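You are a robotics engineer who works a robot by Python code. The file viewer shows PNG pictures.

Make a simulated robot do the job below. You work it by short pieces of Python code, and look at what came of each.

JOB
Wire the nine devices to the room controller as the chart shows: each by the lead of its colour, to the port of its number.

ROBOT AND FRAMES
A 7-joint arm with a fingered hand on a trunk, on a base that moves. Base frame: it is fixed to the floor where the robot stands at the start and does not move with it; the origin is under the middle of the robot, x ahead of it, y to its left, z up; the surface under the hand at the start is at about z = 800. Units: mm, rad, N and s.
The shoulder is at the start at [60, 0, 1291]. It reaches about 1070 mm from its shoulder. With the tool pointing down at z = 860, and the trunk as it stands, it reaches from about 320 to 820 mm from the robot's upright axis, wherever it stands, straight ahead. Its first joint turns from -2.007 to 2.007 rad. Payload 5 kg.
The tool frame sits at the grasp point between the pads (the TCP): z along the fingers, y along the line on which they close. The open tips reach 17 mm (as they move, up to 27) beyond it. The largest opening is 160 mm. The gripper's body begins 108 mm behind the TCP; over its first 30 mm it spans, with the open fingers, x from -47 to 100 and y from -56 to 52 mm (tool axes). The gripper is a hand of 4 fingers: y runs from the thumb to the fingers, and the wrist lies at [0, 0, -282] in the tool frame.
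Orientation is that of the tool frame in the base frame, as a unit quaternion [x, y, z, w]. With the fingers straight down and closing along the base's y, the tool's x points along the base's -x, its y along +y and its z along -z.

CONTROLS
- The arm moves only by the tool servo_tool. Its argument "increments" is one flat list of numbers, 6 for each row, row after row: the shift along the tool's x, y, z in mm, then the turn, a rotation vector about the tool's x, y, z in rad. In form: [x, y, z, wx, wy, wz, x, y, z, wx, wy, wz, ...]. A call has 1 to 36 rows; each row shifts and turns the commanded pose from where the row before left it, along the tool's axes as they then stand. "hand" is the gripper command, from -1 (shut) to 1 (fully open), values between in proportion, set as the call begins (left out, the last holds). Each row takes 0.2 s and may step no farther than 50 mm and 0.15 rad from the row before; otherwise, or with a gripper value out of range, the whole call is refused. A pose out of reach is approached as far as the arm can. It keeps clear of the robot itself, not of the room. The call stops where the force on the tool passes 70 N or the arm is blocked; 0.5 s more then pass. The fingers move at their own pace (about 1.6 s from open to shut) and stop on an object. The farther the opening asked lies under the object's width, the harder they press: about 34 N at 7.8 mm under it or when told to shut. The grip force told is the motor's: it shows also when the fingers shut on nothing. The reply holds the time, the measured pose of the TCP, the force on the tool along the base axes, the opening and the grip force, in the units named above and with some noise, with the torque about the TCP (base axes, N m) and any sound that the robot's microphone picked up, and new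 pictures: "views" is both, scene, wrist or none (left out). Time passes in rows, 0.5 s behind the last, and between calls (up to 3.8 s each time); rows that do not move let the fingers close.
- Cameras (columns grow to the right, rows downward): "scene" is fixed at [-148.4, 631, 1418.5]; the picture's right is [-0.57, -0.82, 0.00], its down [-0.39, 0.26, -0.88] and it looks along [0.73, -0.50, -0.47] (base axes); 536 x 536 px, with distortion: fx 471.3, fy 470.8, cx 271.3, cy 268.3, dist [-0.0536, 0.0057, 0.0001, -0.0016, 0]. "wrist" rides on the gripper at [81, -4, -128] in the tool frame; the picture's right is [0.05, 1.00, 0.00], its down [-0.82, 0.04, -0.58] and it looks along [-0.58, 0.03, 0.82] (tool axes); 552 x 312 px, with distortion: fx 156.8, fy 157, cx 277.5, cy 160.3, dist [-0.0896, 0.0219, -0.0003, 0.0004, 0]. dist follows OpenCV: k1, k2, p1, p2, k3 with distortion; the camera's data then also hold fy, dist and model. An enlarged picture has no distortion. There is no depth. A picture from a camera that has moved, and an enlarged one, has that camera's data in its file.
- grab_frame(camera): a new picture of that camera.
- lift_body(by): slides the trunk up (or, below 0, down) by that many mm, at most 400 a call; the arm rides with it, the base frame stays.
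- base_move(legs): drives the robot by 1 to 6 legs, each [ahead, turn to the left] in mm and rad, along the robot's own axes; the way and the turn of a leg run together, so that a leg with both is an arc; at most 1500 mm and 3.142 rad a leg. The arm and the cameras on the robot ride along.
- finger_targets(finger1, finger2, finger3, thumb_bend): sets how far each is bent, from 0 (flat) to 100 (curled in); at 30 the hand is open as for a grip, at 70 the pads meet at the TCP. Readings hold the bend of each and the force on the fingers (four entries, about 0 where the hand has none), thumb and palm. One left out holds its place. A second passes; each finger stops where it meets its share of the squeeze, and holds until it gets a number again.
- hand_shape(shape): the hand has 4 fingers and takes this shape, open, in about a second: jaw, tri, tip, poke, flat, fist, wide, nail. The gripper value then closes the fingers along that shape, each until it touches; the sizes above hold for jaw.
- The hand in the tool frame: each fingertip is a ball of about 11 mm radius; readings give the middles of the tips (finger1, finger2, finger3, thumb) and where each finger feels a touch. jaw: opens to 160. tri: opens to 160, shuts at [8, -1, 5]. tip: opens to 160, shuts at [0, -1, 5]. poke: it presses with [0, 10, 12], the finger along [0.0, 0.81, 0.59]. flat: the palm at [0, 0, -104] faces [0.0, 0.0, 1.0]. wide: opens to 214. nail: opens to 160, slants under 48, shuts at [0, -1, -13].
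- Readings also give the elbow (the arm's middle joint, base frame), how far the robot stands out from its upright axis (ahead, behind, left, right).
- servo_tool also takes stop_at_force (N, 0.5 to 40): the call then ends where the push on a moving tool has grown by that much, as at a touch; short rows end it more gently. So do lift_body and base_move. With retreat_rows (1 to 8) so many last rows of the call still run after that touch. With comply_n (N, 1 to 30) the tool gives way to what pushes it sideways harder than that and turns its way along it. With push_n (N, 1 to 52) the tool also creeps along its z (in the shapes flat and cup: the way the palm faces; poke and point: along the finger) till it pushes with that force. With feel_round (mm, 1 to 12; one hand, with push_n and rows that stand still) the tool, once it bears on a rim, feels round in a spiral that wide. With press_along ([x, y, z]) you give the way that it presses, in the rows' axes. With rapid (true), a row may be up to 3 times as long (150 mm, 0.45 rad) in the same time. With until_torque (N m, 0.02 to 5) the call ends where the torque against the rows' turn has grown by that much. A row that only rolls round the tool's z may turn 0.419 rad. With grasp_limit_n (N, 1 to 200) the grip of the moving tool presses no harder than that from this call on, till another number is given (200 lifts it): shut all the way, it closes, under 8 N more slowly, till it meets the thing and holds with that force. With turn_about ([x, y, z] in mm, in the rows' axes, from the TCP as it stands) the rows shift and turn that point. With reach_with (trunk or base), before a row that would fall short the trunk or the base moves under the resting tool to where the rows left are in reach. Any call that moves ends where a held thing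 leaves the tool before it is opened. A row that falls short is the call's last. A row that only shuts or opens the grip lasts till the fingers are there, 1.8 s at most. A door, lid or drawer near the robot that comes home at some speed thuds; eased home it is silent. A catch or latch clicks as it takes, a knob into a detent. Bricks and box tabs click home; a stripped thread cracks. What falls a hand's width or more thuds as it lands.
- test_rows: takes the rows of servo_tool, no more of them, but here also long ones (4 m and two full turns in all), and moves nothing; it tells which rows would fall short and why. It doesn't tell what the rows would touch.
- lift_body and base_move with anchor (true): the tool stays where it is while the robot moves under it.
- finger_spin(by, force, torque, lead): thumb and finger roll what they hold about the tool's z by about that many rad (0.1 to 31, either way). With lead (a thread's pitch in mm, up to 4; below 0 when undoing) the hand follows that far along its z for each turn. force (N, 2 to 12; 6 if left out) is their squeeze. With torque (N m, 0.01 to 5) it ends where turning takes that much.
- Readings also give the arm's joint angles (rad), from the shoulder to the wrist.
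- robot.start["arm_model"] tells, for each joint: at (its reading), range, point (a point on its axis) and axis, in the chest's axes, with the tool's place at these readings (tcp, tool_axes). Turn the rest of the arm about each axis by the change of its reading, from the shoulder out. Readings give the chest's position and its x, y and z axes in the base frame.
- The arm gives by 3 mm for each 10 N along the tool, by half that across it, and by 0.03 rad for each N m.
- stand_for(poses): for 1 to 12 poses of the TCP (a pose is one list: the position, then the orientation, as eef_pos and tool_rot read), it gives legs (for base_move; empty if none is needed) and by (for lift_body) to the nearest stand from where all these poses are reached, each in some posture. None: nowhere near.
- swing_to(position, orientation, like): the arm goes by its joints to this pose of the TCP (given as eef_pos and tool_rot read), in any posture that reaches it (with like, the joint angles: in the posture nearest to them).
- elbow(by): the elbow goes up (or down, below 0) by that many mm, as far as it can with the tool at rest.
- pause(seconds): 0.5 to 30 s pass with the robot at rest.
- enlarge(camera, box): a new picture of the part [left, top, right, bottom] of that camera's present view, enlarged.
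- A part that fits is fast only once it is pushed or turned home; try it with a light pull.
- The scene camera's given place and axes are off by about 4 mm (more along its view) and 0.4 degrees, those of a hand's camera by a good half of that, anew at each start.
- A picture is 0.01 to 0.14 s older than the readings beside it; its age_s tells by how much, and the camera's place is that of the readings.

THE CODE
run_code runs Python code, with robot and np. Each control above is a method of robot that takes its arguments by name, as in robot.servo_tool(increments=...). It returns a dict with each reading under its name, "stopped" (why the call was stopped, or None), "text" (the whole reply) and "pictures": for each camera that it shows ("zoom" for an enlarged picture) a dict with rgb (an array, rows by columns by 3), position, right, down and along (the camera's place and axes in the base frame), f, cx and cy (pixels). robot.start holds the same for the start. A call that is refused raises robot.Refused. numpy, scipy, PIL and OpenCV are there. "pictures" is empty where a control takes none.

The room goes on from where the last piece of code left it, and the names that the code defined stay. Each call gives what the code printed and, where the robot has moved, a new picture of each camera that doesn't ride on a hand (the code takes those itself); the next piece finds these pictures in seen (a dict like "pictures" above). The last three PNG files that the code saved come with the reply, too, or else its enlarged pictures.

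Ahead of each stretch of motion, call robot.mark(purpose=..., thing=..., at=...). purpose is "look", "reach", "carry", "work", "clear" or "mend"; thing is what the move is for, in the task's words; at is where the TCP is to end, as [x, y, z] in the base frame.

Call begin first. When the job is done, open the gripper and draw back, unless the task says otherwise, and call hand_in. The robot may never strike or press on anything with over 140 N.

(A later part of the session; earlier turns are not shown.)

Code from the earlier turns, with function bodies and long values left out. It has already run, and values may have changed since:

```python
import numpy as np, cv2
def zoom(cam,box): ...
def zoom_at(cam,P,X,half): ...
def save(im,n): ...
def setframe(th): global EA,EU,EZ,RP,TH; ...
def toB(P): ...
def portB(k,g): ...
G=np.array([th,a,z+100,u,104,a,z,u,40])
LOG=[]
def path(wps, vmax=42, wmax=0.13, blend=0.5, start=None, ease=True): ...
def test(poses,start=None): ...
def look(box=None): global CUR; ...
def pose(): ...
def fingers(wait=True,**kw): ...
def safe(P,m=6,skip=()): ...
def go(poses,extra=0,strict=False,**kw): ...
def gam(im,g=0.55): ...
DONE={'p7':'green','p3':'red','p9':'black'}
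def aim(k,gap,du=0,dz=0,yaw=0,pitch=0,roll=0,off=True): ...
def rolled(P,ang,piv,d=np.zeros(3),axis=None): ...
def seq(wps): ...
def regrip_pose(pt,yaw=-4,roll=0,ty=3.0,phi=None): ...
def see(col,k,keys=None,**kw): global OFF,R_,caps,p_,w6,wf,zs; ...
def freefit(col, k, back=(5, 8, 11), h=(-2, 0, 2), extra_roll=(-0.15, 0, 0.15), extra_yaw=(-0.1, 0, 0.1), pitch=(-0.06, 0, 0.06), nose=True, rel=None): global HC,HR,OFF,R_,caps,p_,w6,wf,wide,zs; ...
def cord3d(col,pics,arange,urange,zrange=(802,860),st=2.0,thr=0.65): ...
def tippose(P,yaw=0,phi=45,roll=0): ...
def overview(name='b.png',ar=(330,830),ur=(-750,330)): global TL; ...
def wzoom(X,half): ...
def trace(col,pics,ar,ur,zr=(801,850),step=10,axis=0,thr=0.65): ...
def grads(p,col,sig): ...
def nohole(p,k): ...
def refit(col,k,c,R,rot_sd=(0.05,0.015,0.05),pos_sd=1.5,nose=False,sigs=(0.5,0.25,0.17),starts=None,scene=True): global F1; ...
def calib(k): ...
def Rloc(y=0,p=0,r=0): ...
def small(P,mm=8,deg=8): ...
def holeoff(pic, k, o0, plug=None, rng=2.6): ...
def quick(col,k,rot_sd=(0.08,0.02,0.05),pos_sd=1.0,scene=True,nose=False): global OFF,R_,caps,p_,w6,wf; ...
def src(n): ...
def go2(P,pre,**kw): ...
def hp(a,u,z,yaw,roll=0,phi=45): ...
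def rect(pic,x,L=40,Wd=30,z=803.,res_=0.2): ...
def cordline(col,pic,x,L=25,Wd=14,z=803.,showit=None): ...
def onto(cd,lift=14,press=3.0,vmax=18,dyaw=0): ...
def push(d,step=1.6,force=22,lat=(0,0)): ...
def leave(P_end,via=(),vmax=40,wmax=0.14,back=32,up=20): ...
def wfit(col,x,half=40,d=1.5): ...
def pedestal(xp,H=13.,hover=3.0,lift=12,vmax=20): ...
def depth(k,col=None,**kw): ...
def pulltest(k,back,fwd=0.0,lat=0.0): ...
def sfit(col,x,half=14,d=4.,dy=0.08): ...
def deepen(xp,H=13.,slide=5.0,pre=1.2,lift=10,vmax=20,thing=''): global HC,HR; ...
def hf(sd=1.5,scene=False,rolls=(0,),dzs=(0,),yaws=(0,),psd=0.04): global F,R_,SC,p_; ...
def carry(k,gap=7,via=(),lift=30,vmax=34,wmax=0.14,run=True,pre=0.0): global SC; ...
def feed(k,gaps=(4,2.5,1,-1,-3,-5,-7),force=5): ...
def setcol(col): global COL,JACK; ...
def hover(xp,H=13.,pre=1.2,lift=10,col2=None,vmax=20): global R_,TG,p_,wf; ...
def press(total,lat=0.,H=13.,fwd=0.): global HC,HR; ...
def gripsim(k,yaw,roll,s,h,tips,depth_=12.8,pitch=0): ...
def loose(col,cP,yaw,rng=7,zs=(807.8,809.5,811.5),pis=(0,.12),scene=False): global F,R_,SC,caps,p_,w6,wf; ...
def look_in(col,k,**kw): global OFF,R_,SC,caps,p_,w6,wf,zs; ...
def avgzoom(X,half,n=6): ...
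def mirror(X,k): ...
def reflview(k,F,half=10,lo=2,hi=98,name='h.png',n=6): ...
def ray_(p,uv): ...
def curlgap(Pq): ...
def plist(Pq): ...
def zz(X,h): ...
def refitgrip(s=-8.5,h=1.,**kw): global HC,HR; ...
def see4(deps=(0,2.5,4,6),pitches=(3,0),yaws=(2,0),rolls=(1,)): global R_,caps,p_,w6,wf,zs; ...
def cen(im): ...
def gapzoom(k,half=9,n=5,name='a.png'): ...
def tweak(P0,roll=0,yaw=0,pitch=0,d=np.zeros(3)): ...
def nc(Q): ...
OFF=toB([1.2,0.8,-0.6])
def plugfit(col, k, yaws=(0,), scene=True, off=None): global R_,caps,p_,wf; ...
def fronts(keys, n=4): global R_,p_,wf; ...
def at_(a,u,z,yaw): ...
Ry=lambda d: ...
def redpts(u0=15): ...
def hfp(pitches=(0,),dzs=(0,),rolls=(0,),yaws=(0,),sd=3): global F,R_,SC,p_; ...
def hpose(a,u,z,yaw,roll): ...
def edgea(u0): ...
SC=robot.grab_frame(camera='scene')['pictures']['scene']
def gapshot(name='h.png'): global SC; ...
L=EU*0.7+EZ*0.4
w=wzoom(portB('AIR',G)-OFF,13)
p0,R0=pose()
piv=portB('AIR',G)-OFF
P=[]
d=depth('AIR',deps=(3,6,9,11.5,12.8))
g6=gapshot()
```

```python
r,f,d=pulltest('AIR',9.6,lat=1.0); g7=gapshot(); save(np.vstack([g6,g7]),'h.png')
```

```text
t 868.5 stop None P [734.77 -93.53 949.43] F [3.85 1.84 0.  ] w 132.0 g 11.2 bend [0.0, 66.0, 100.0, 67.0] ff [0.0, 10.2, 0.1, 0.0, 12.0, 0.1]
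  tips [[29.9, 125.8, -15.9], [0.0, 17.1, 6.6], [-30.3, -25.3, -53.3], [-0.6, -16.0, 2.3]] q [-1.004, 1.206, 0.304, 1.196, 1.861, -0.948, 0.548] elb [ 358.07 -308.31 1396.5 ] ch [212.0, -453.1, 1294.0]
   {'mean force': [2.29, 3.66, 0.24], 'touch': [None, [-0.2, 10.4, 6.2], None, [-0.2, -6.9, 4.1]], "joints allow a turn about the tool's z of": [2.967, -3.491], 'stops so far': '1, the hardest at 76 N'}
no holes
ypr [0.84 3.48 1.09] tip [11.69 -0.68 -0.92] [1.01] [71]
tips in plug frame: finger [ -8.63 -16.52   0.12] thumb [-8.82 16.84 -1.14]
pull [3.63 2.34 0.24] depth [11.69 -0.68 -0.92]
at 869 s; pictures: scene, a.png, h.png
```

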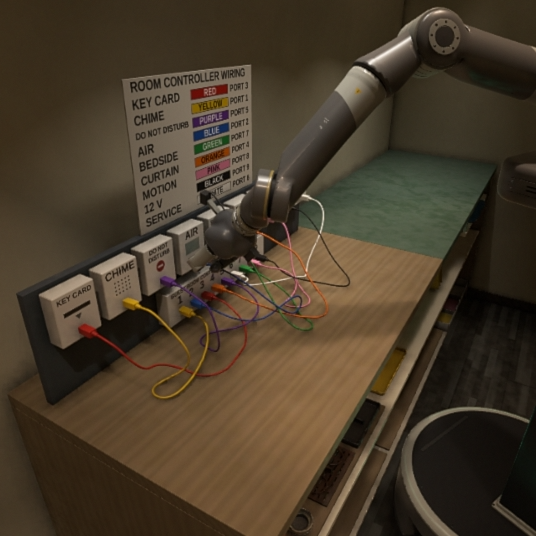

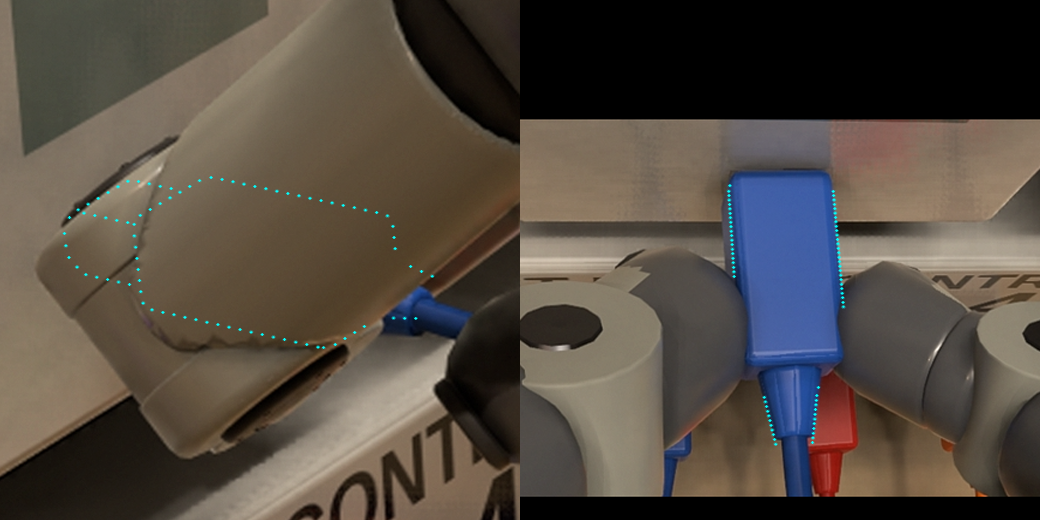

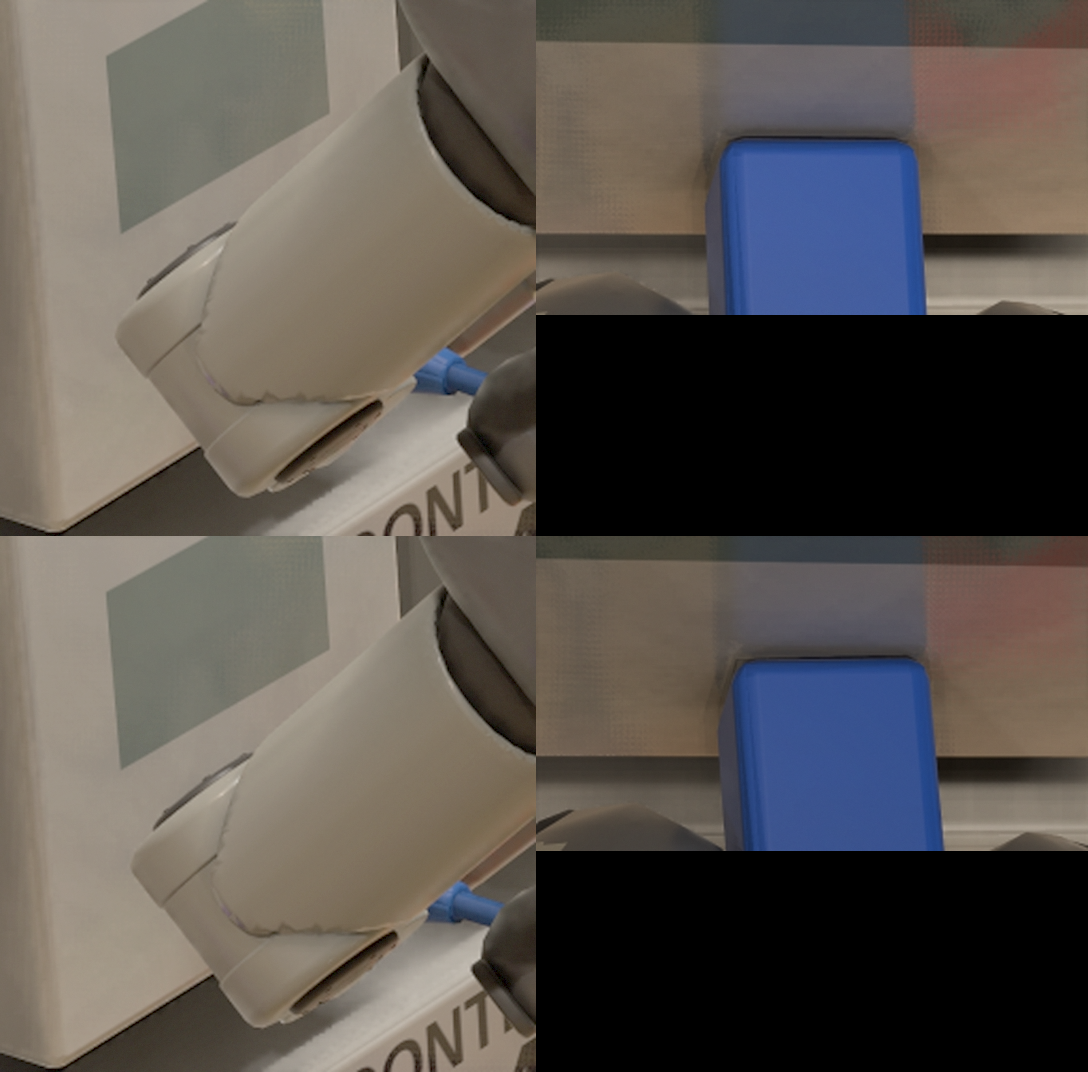

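```python
robot.mark(purpose='clear',thing='blue plug',at=[float(v) for v in pose()[0]])
r=fingers(finger2=62,thumb_bend=63.5,wait=False); DONE['AIR']='blue'
look(); ims=[]
for k in ('AIR','DND','BED','p1','p2','p3','p4','p5'):
    w=wzoom(portB(k,G)-OFF-EA*4,16 if k[0]!='p' else 12); im=gam(w['rgb']).copy(); im=cv2.resize(im,(440,248)); cv2.putText(im,k,(5,20),0,0.7,(255,255,0),2); ims.append(im)
save(np.vstack([np.hstack(ims[i:i+2]) for i in range(0,8,2)]),'h.png')
```

```text
t 869.6 stop None P [731.07 -94.28 950.29] F [0.21 0.68 0.3 ] w 142.9 g 0.0 bend [0.0, 62.0, 100.0, 63.0] ff [0.0, 0.1, 0.0, 0.1, 0.0, 0.1]
  tips [[29.9, 125.8, -15.9], [0.2, 26.8, 7.5], [-30.3, -25.3, -53.3], [0.2, -27.0, 4.3]] q [-1.005, 1.204, 0.304, 1.199, 1.862, -0.949, 0.552] elb [ 352.99 -308.79 1394.9 ] ch [211.6, -453.4, 1294.0]
   {'mean force': [0.74, 0.82, 0.1], 'stops so far': '1, the hardest at 76 N'}
at 870 s; pictures: scene, h.png
```

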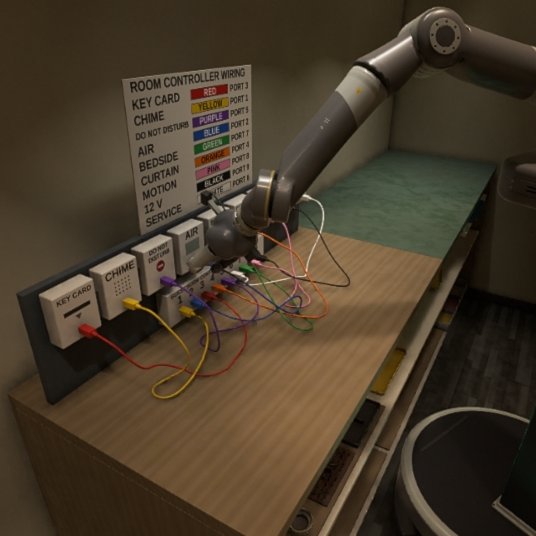

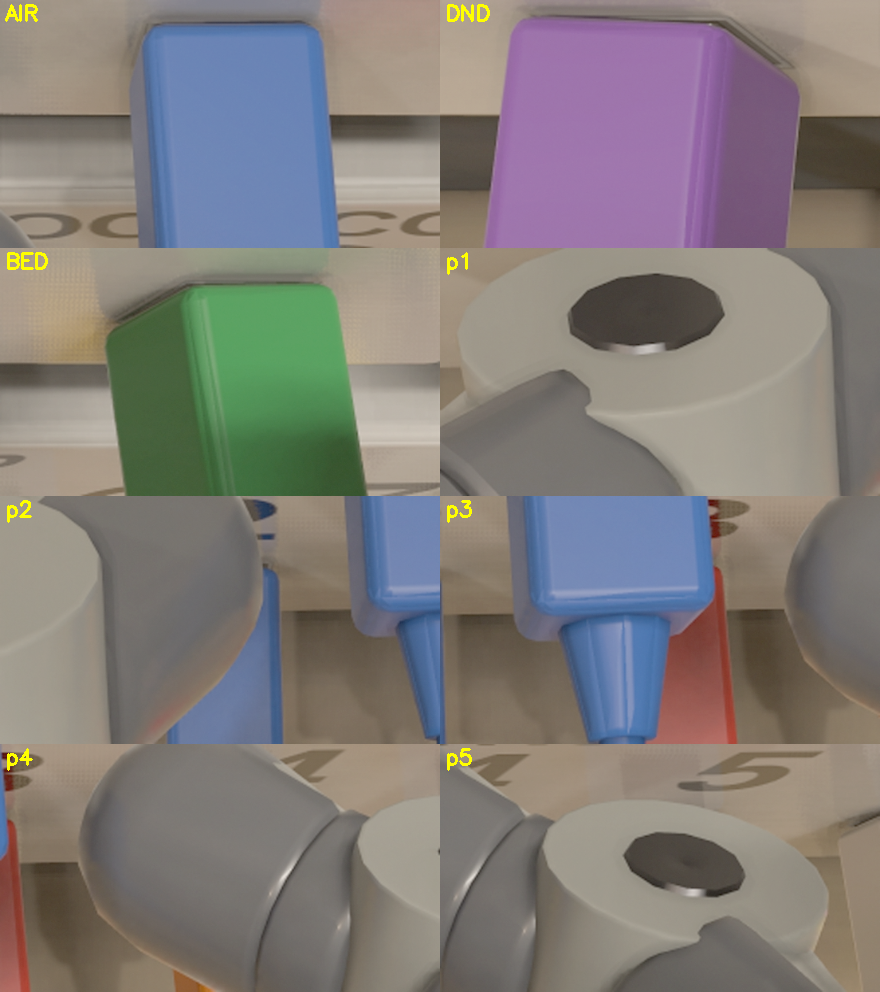

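```python
p0,R0=pose(); p1=p0-EA*42+EZ*22
robot.mark(purpose='clear',thing='blue plug',at=[float(v) for v in p1])
r=go(path([(p0-EA*10+EZ*5,R0),(p1,R0)],vmax=20))
def sheet(keys,half=14,name='h.png',cam='wrist',n=3):
    global SC
    look(); ims=[]
    if cam=='scene': SC=robot.grab_frame(camera='scene')['pictures']['scene']
    for k in keys:
        try:
            w=wzoom(portB(k,G)-OFF-EA*4,half) if cam=='wrist' else zoom_at('scene',SC,portB(k,G)-EA*10,half)
            im=gam(w['rgb']).copy()
        except Exception as e: im=np.zeros((200,200,3),np.uint8); print(k,e)
        im=cv2.resize(im,(400,226) if cam=='wrist' else (330,330),interpolation=cv2.INTER_AREA); cv2.putText(im,k,(5,20),0,0.7,(255,255,0),2); ims.append(im)
    while len(ims)%n: ims.append(ims[0]*0)
    save(np.vstack([np.hstack(ims[i:i+n]) for i in range(0,len(ims),n)]),name)
sheet(['p%d'%i for i in range(1,10)],half=12,name='h.png'); sheet(['KEY','CHIME','DND','AIR','BED','CURT','MOT','12V','SERV'],half=14,name='a.png')
save(cv2.resize(look()['rgb'],None,fx=2,fy=2,interpolation=cv2.INTER_CUBIC),'w.png')
```

```text
t 871.3 stop None P [689.4  -92.84 971.44] F [-0.6   0.61 -0.5 ] w 142.5 g 0.2 bend [0.0, 62.0, 100.0, 63.0] ff [0.0, 0.1, 0.0, 0.0, 0.0, 0.1]
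  tips [[29.9, 125.8, -15.9], [0.2, 26.8, 7.5], [-30.3, -25.3, -53.3], [0.2, -27.0, 4.3]] q [-1.035, 1.1, 0.297, 1.361, 1.857, -0.972, 0.656] elb [ 340.44 -300.23 1433.9 ] ch [211.6, -453.4, 1294.0]
   {"joints allow a turn about the tool's z of": [2.967, -3.665], 'stops so far': '1, the hardest at 76 N'}
at 871 s; pictures: scene, h.png, a.png, w.png
```

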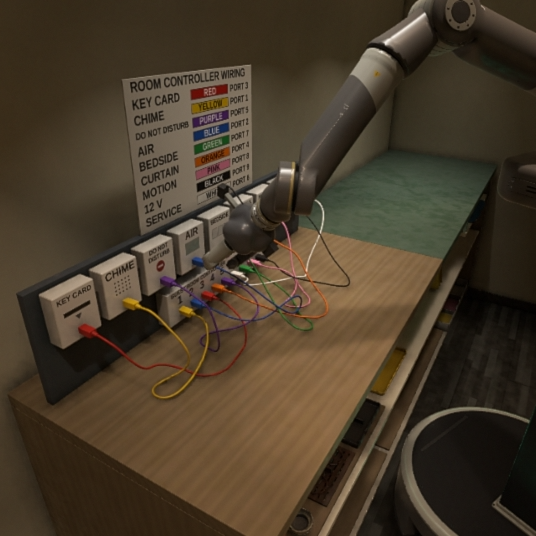

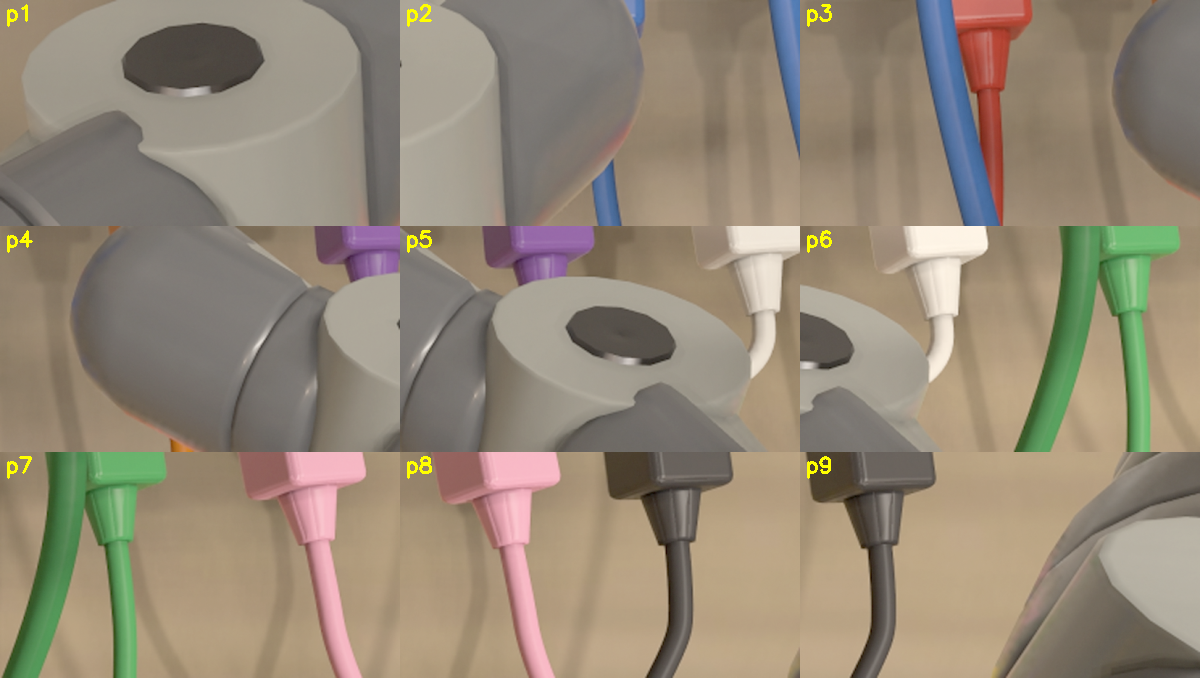

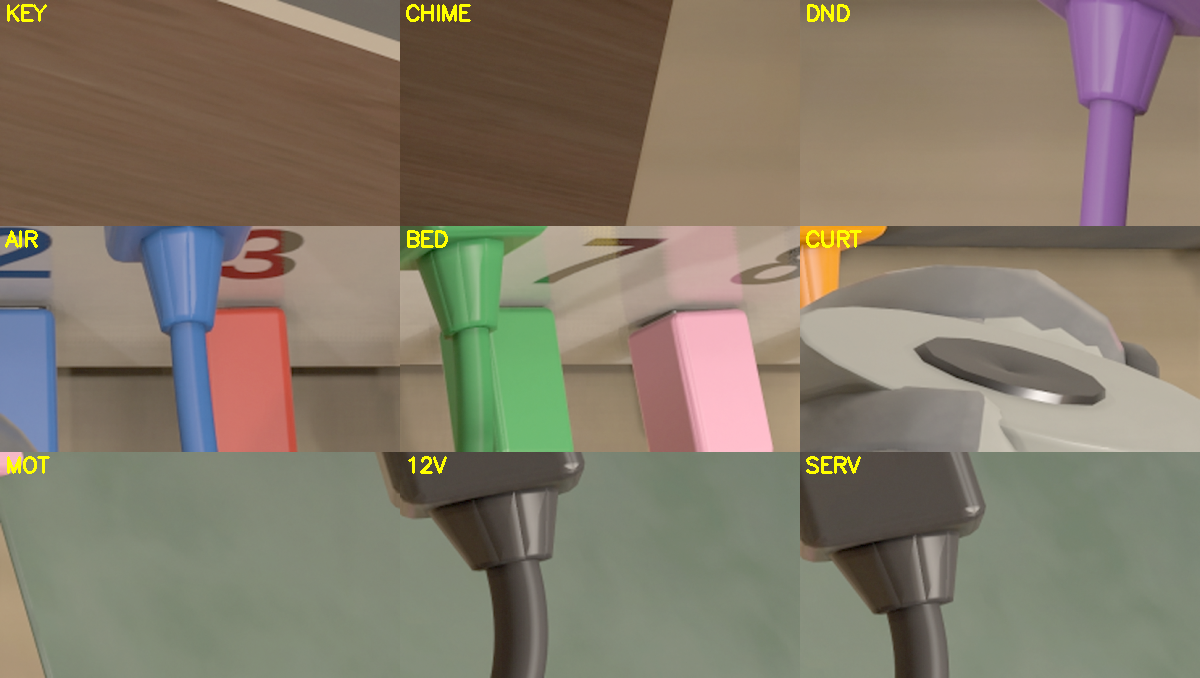

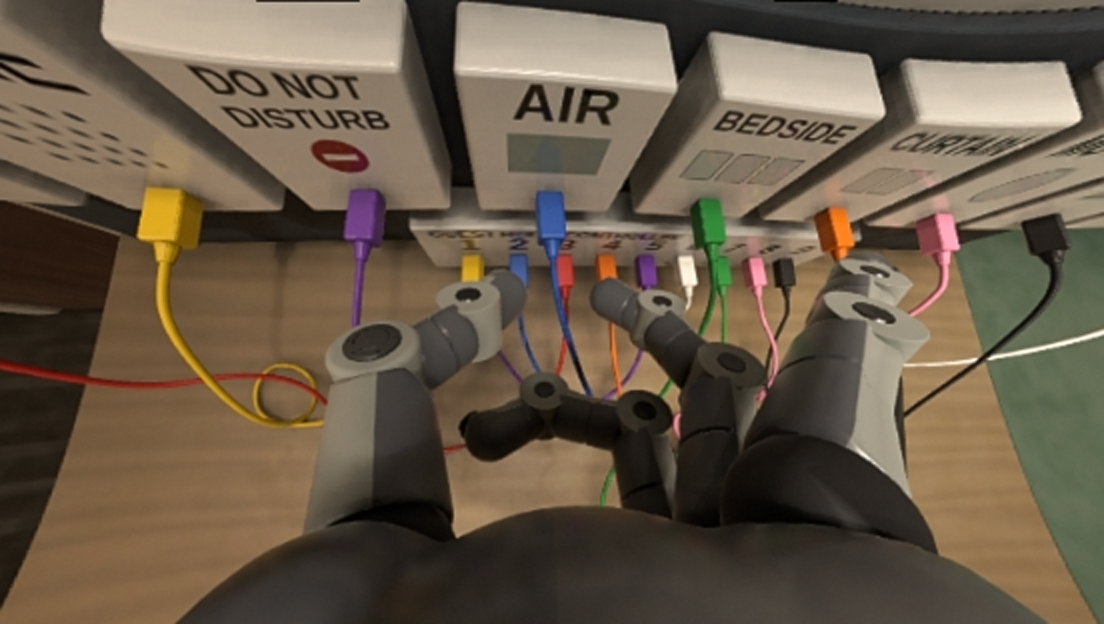

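```python
wf=look()
sheet(['p%d'%i for i in range(1,10)],half=12,name='h.png'); sheet(['CHIME','DND','AIR','BED','CURT','MOT','12V'],half=16,name='a.png')
```

```text
at 871 s; pictures: h.png, a.png
```

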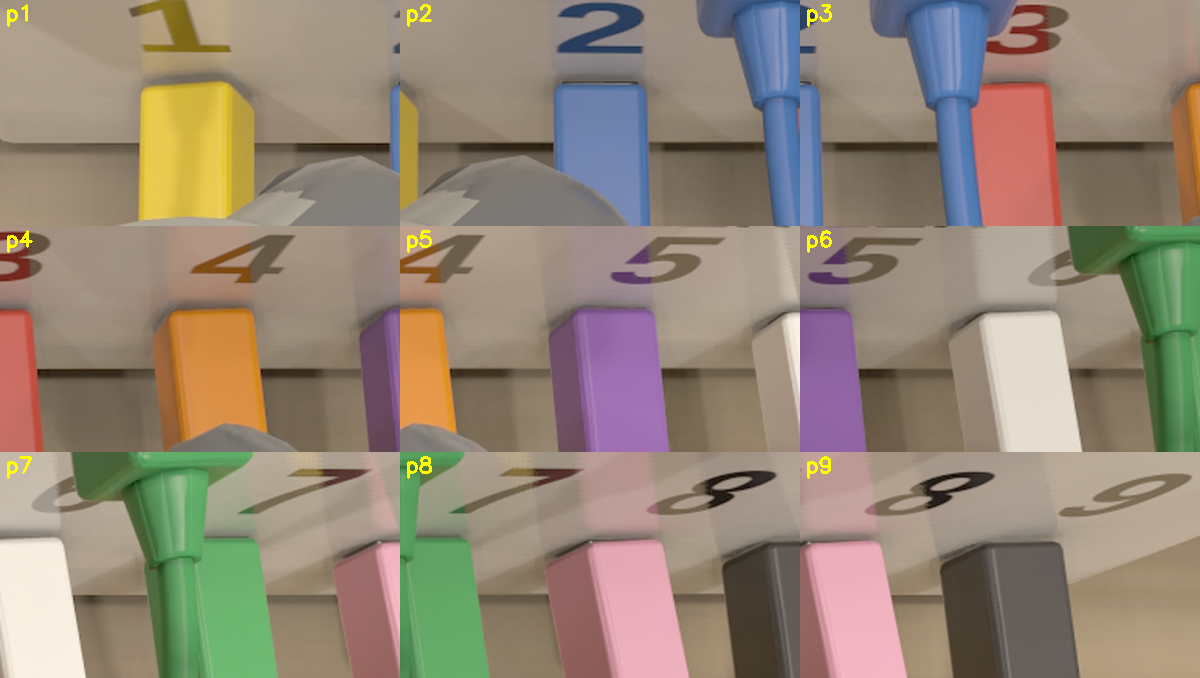

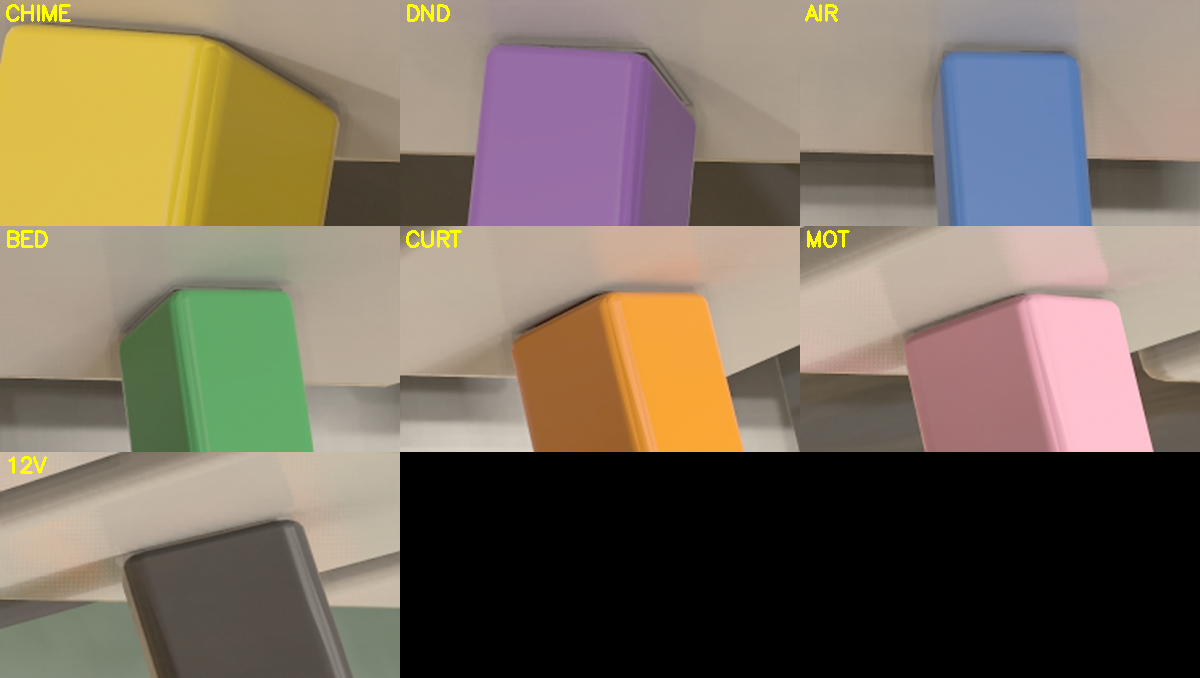

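```python
fronts(['p1','p2','p3','p4','p5','p6','p7','p8','p9','CHIME','DND','AIR','BED','CURT','MOT'])
sheet(['KEY','CHIME','DND','p1','p2','p3','p4','p5','p6'],half=12,name='a.png',cam='scene')
```

```text
p1 yellow front [-1.05 -0.12 -0.02] [  0.04   0.04 -13.05] [0.97] [55]
p2 blue front [-1.17 -0.51 -0.02] [-0.58 -0.02 -0.26] [1.01] [74]
p3 red front [-0.79 -0.7   0.02] [ 1.22 -0.06  0.05] [0.61] [126]
p4 orange front [-0.56 -0.97 -0.02] [1.92 0.06 0.26] [0.92] [78]
p5 purple front [-0.68 -0.96  0.  ] [-0.12 -0.02  2.57] [1.03] [72]
p6 white front [-0.64 -1.31 -0.01] [ 3.05  0.05 -0.04] [0.78] [141]
p7 green front [-0.68 -1.07 -0.  ] [-0.12 -0.06 -0.18] [0.89] [149]
p8 pink front [-0.89 -1.39 -0.01] [ 2.14  0.02 -0.23] [1.01] [174]
p9 black front [-0.8  -0.84  0.11] [-2.55 -0.48 -4.45] [1.31] [177]
CHIME yellow front [-0.1   0.16  0.07] [-0.45 -0.17  7.12] [0.85] [210]
DND purple front [-0.65  0.02  0.11] [-2.29 -0.3  -2.97] [0.91] [177]
AIR blue front [-0.26 -0.76  0.08] [ 1.01 -0.3   1.43] [0.94] [133]
BED green front [-0.56 -1.06  0.04] [-0.39 -0.21 -0.32] [0.93] [167]
CURT orange front [-0.45 -1.86 -0.1 ] [ 0.41  0.38 -2.13] [1.04] [211]
MOT pink front [-0.65 -1.37 -0.  ] [-3.04 -0.17 -6.58] [0.99] [244]
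at 871 s; pictures: a.png
```

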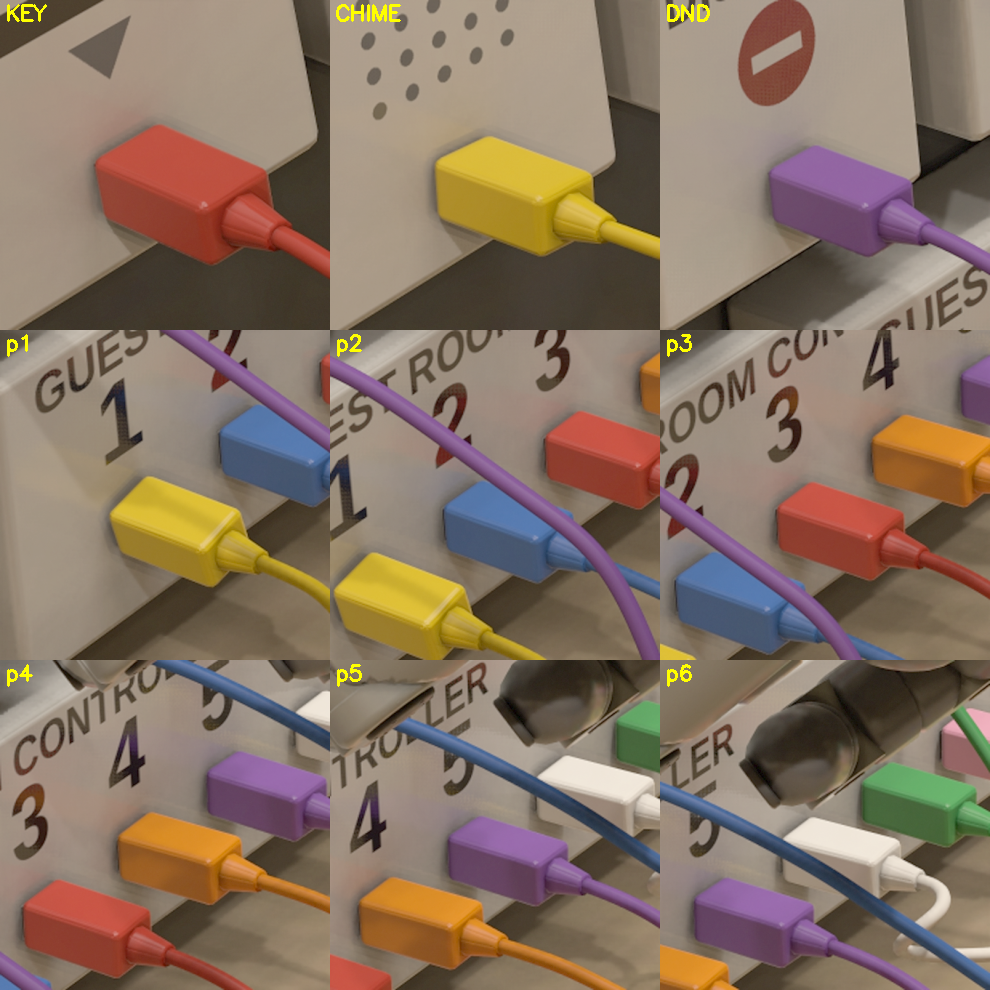

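```python
wf=look(); SC=robot.grab_frame(camera='scene')['pictures']['scene']; a_=[];b_=[]
for k in ('p2','p4','AIR'):
    z=zoom_at('scene',SC,portB(k,G)-EA*3,6); a_.append(cv2.resize(gam(z['rgb']),(400,400),interpolation=cv2.INTER_AREA))
    w=wzoom(portB(k,G)-OFF+EZ*3,7 if k!='AIR' else 10); b_.append(cv2.resize(gam(w['rgb']),(400,226),interpolation=cv2.INTER_AREA))
save(np.vstack([np.hstack(a_),np.hstack(b_)]),'h.png')
for k in ('p2','p4','p5','AIR'): plugfit(DONE[k],k,yaws=(0,),scene=True)
```

```text
blue p2 ypr [-0.57 -0.89 -1.92] front [-0.27 -0.66 -0.57] boot [-41.26  -0.25  -1.2 ] [1.05, 0.71] [56, 121]
orange p4 ypr [ 1.7   0.61 -2.43] front [ 0.31 -1.15 -0.69] boot [-40.67  -2.37  -0.25] [0.89, 1.04] [55, 99]
purple p5 ypr [ 0.04  0.12 -0.11] front [ 0.5  -1.24 -0.92] boot [-40.5   -1.27  -0.83] [0.93, 0.89] [70, 98]
blue AIR ypr [ 1.26 -1.27  1.14] front [ 0.09 -0.8  -0.3 ] boot [-40.89  -1.7   -1.21] [0.93, 0.84] [128, 54]
at 871 s; pictures: h.png
```

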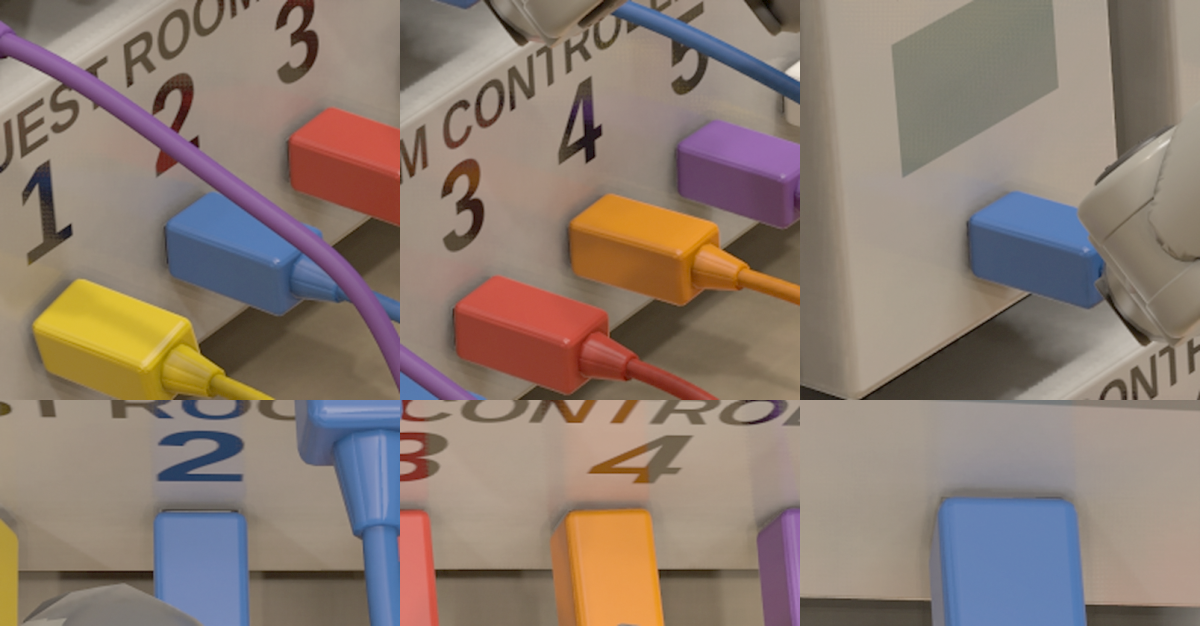

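```python
p0,R0=pose(); pe=toB([500,-150,1090]); pm_=p0-EA*55+EZ*45
P=safe(path([(pm_,R0),(pe,R0)],vmax=32)); assert test(P)['text'].startswith('every row')
robot.mark(purpose='clear',thing='the wired leads',at=[float(v) for v in pe])
k=next(i for i,p in enumerate(P) if p[0][2]>p0[2]+40)+1
r=go(P[:k]); r=go(path([(pe,R0)],vmax=32),hand=1.0,extra=1)
print([ (l['time'],l['heard']) for l in LOG[-8:] if 'heard' in l])
SC=robot.grab_frame(camera='scene')['pictures']['scene']
z=zoom('scene',[30,50,370,410]); save(cv2.resize(gam(z['rgb']),None,fx=1.8,fy=1.8,interpolation=cv2.INTER_CUBIC),'b.png')
sheet(['KEY','CHIME','DND','AIR','BED','CURT','MOT','12V','SERV'],half=16,name='a.png',cam='scene')
wf=look(); save(cv2.resize(wf['rgb'],None,fx=2,fy=2,interpolation=cv2.INTER_CUBIC),'w.png')
```

```text
{}
9 every row is in reach
fingertips at the last pose, as now bent (base frame): [[569.0, -32.0, 1134.0], [531.0, 55.0, 1087.0], [453.0, 84.0, 1103.0], [510.0, 105.0, 1084.0]]
t 872.4 stop None P [ 628.95  -96.59 1017.75] F [-0.53 -0.42 -0.4 ] w 142.5 g 0.0 bend [0.0, 62.0, 100.0, 63.0] ff [0.0, 0.0, 0.1, 0.0, 0.0, 0.1]
  tips [[29.9, 125.8, -15.9], [0.2, 26.8, 7.5], [-30.3, -25.3, -53.3], [0.2, -27.0, 4.3]] q [-1.075, 0.93, 0.307, 1.58, 1.887, -1.014, 0.759] elb [ 308.32 -311.63 1497.9 ] ch [211.8, -453.4, 1293.9]
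   {"joints allow a turn about the tool's z of": [2.967, -3.84], 'stops so far': '1, the hardest at 76 N'}
t 874.3 stop None P [ 498.94 -149.45 1092.3 ] F [-0.17 -0.59 -0.1 ] w 158.3 g 0.1 bend [1.0, 30.0, 2.0, 30.0] ff [0.1, 0.0, 0.0, 0.0, 0.1, 0.0]
  tips [[29.6, 125.2, -14.7], [0.1, 90.5, 5.8], [-30.2, 124.1, -16.0], [-0.3, -93.3, 4.5]] q [-1.143, 0.59, 0.346, 2.016, 1.963, -1.065, 0.951] elb [ 225.48 -350.   1595.  ] ch [211.8, -453.5, 1294.0]
   {"joints allow a turn about the tool's z of": [2.094, -4.014], 'stops so far': '1, the hardest at 76 N'}
[(862.4, 'pop'), (867.4, 'snap')]
at 874 s; pictures: scene, b.png, a.png, w.png
```

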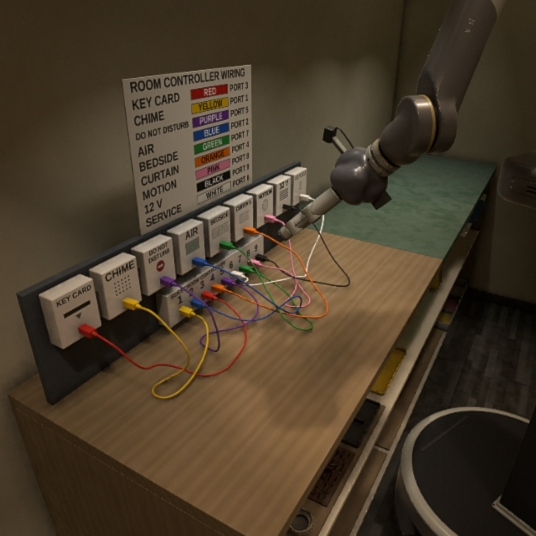

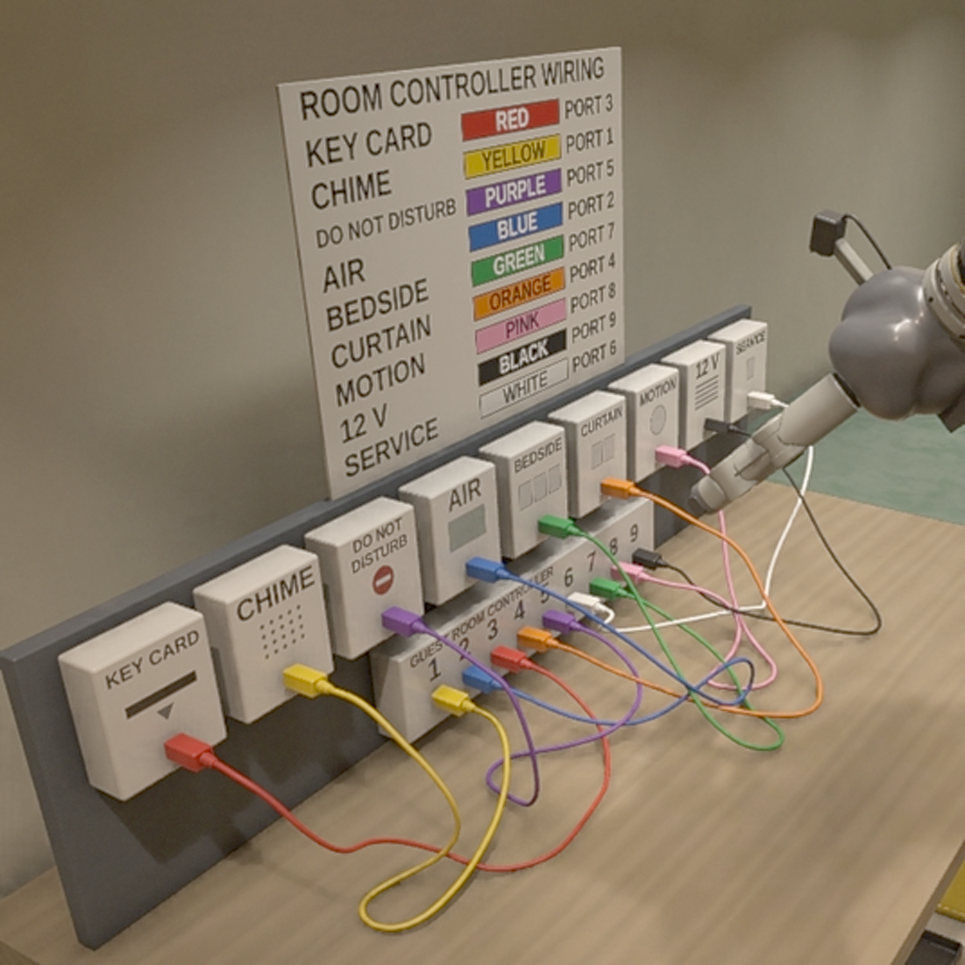

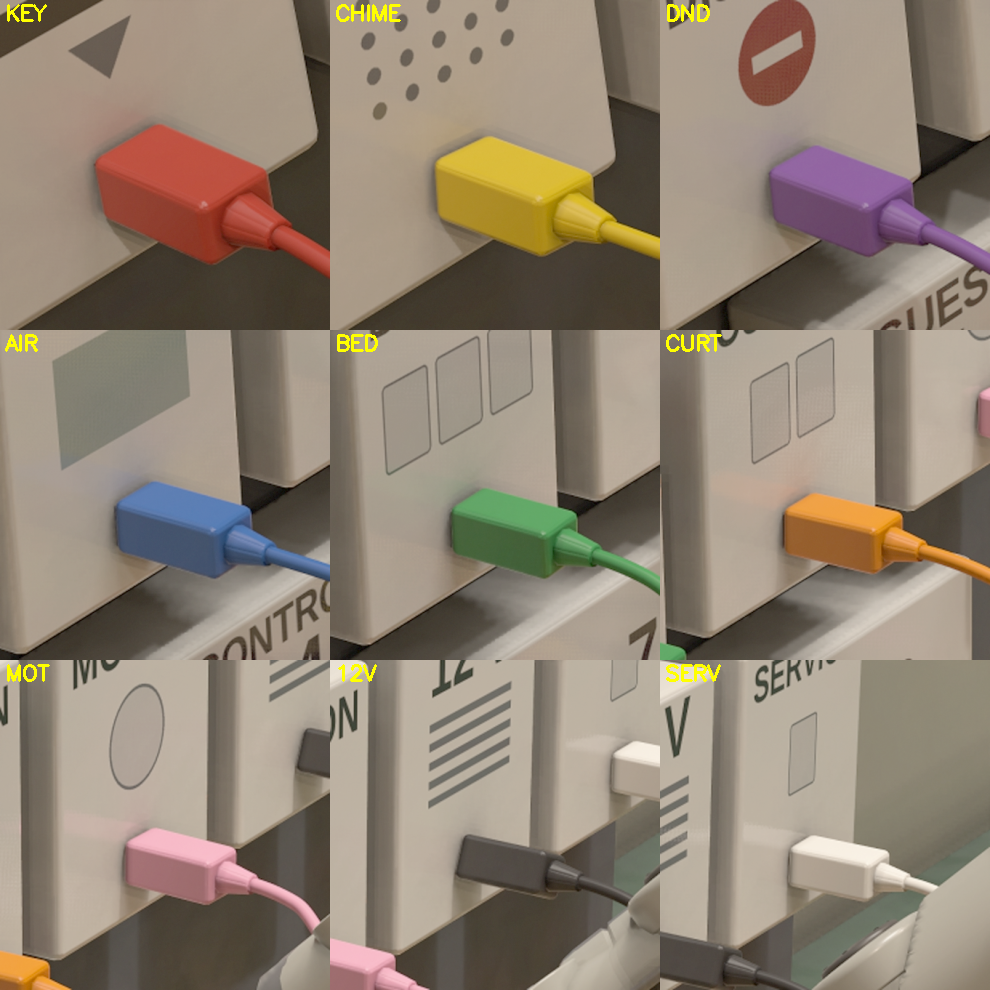

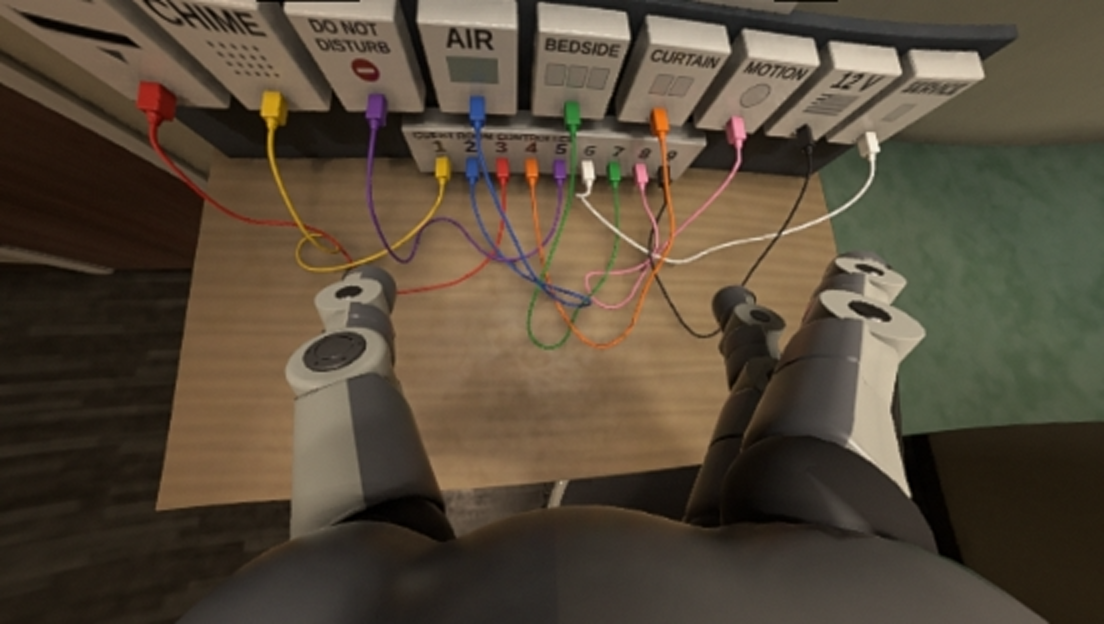

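Request:
hand_in()

```text
Handed in.
```

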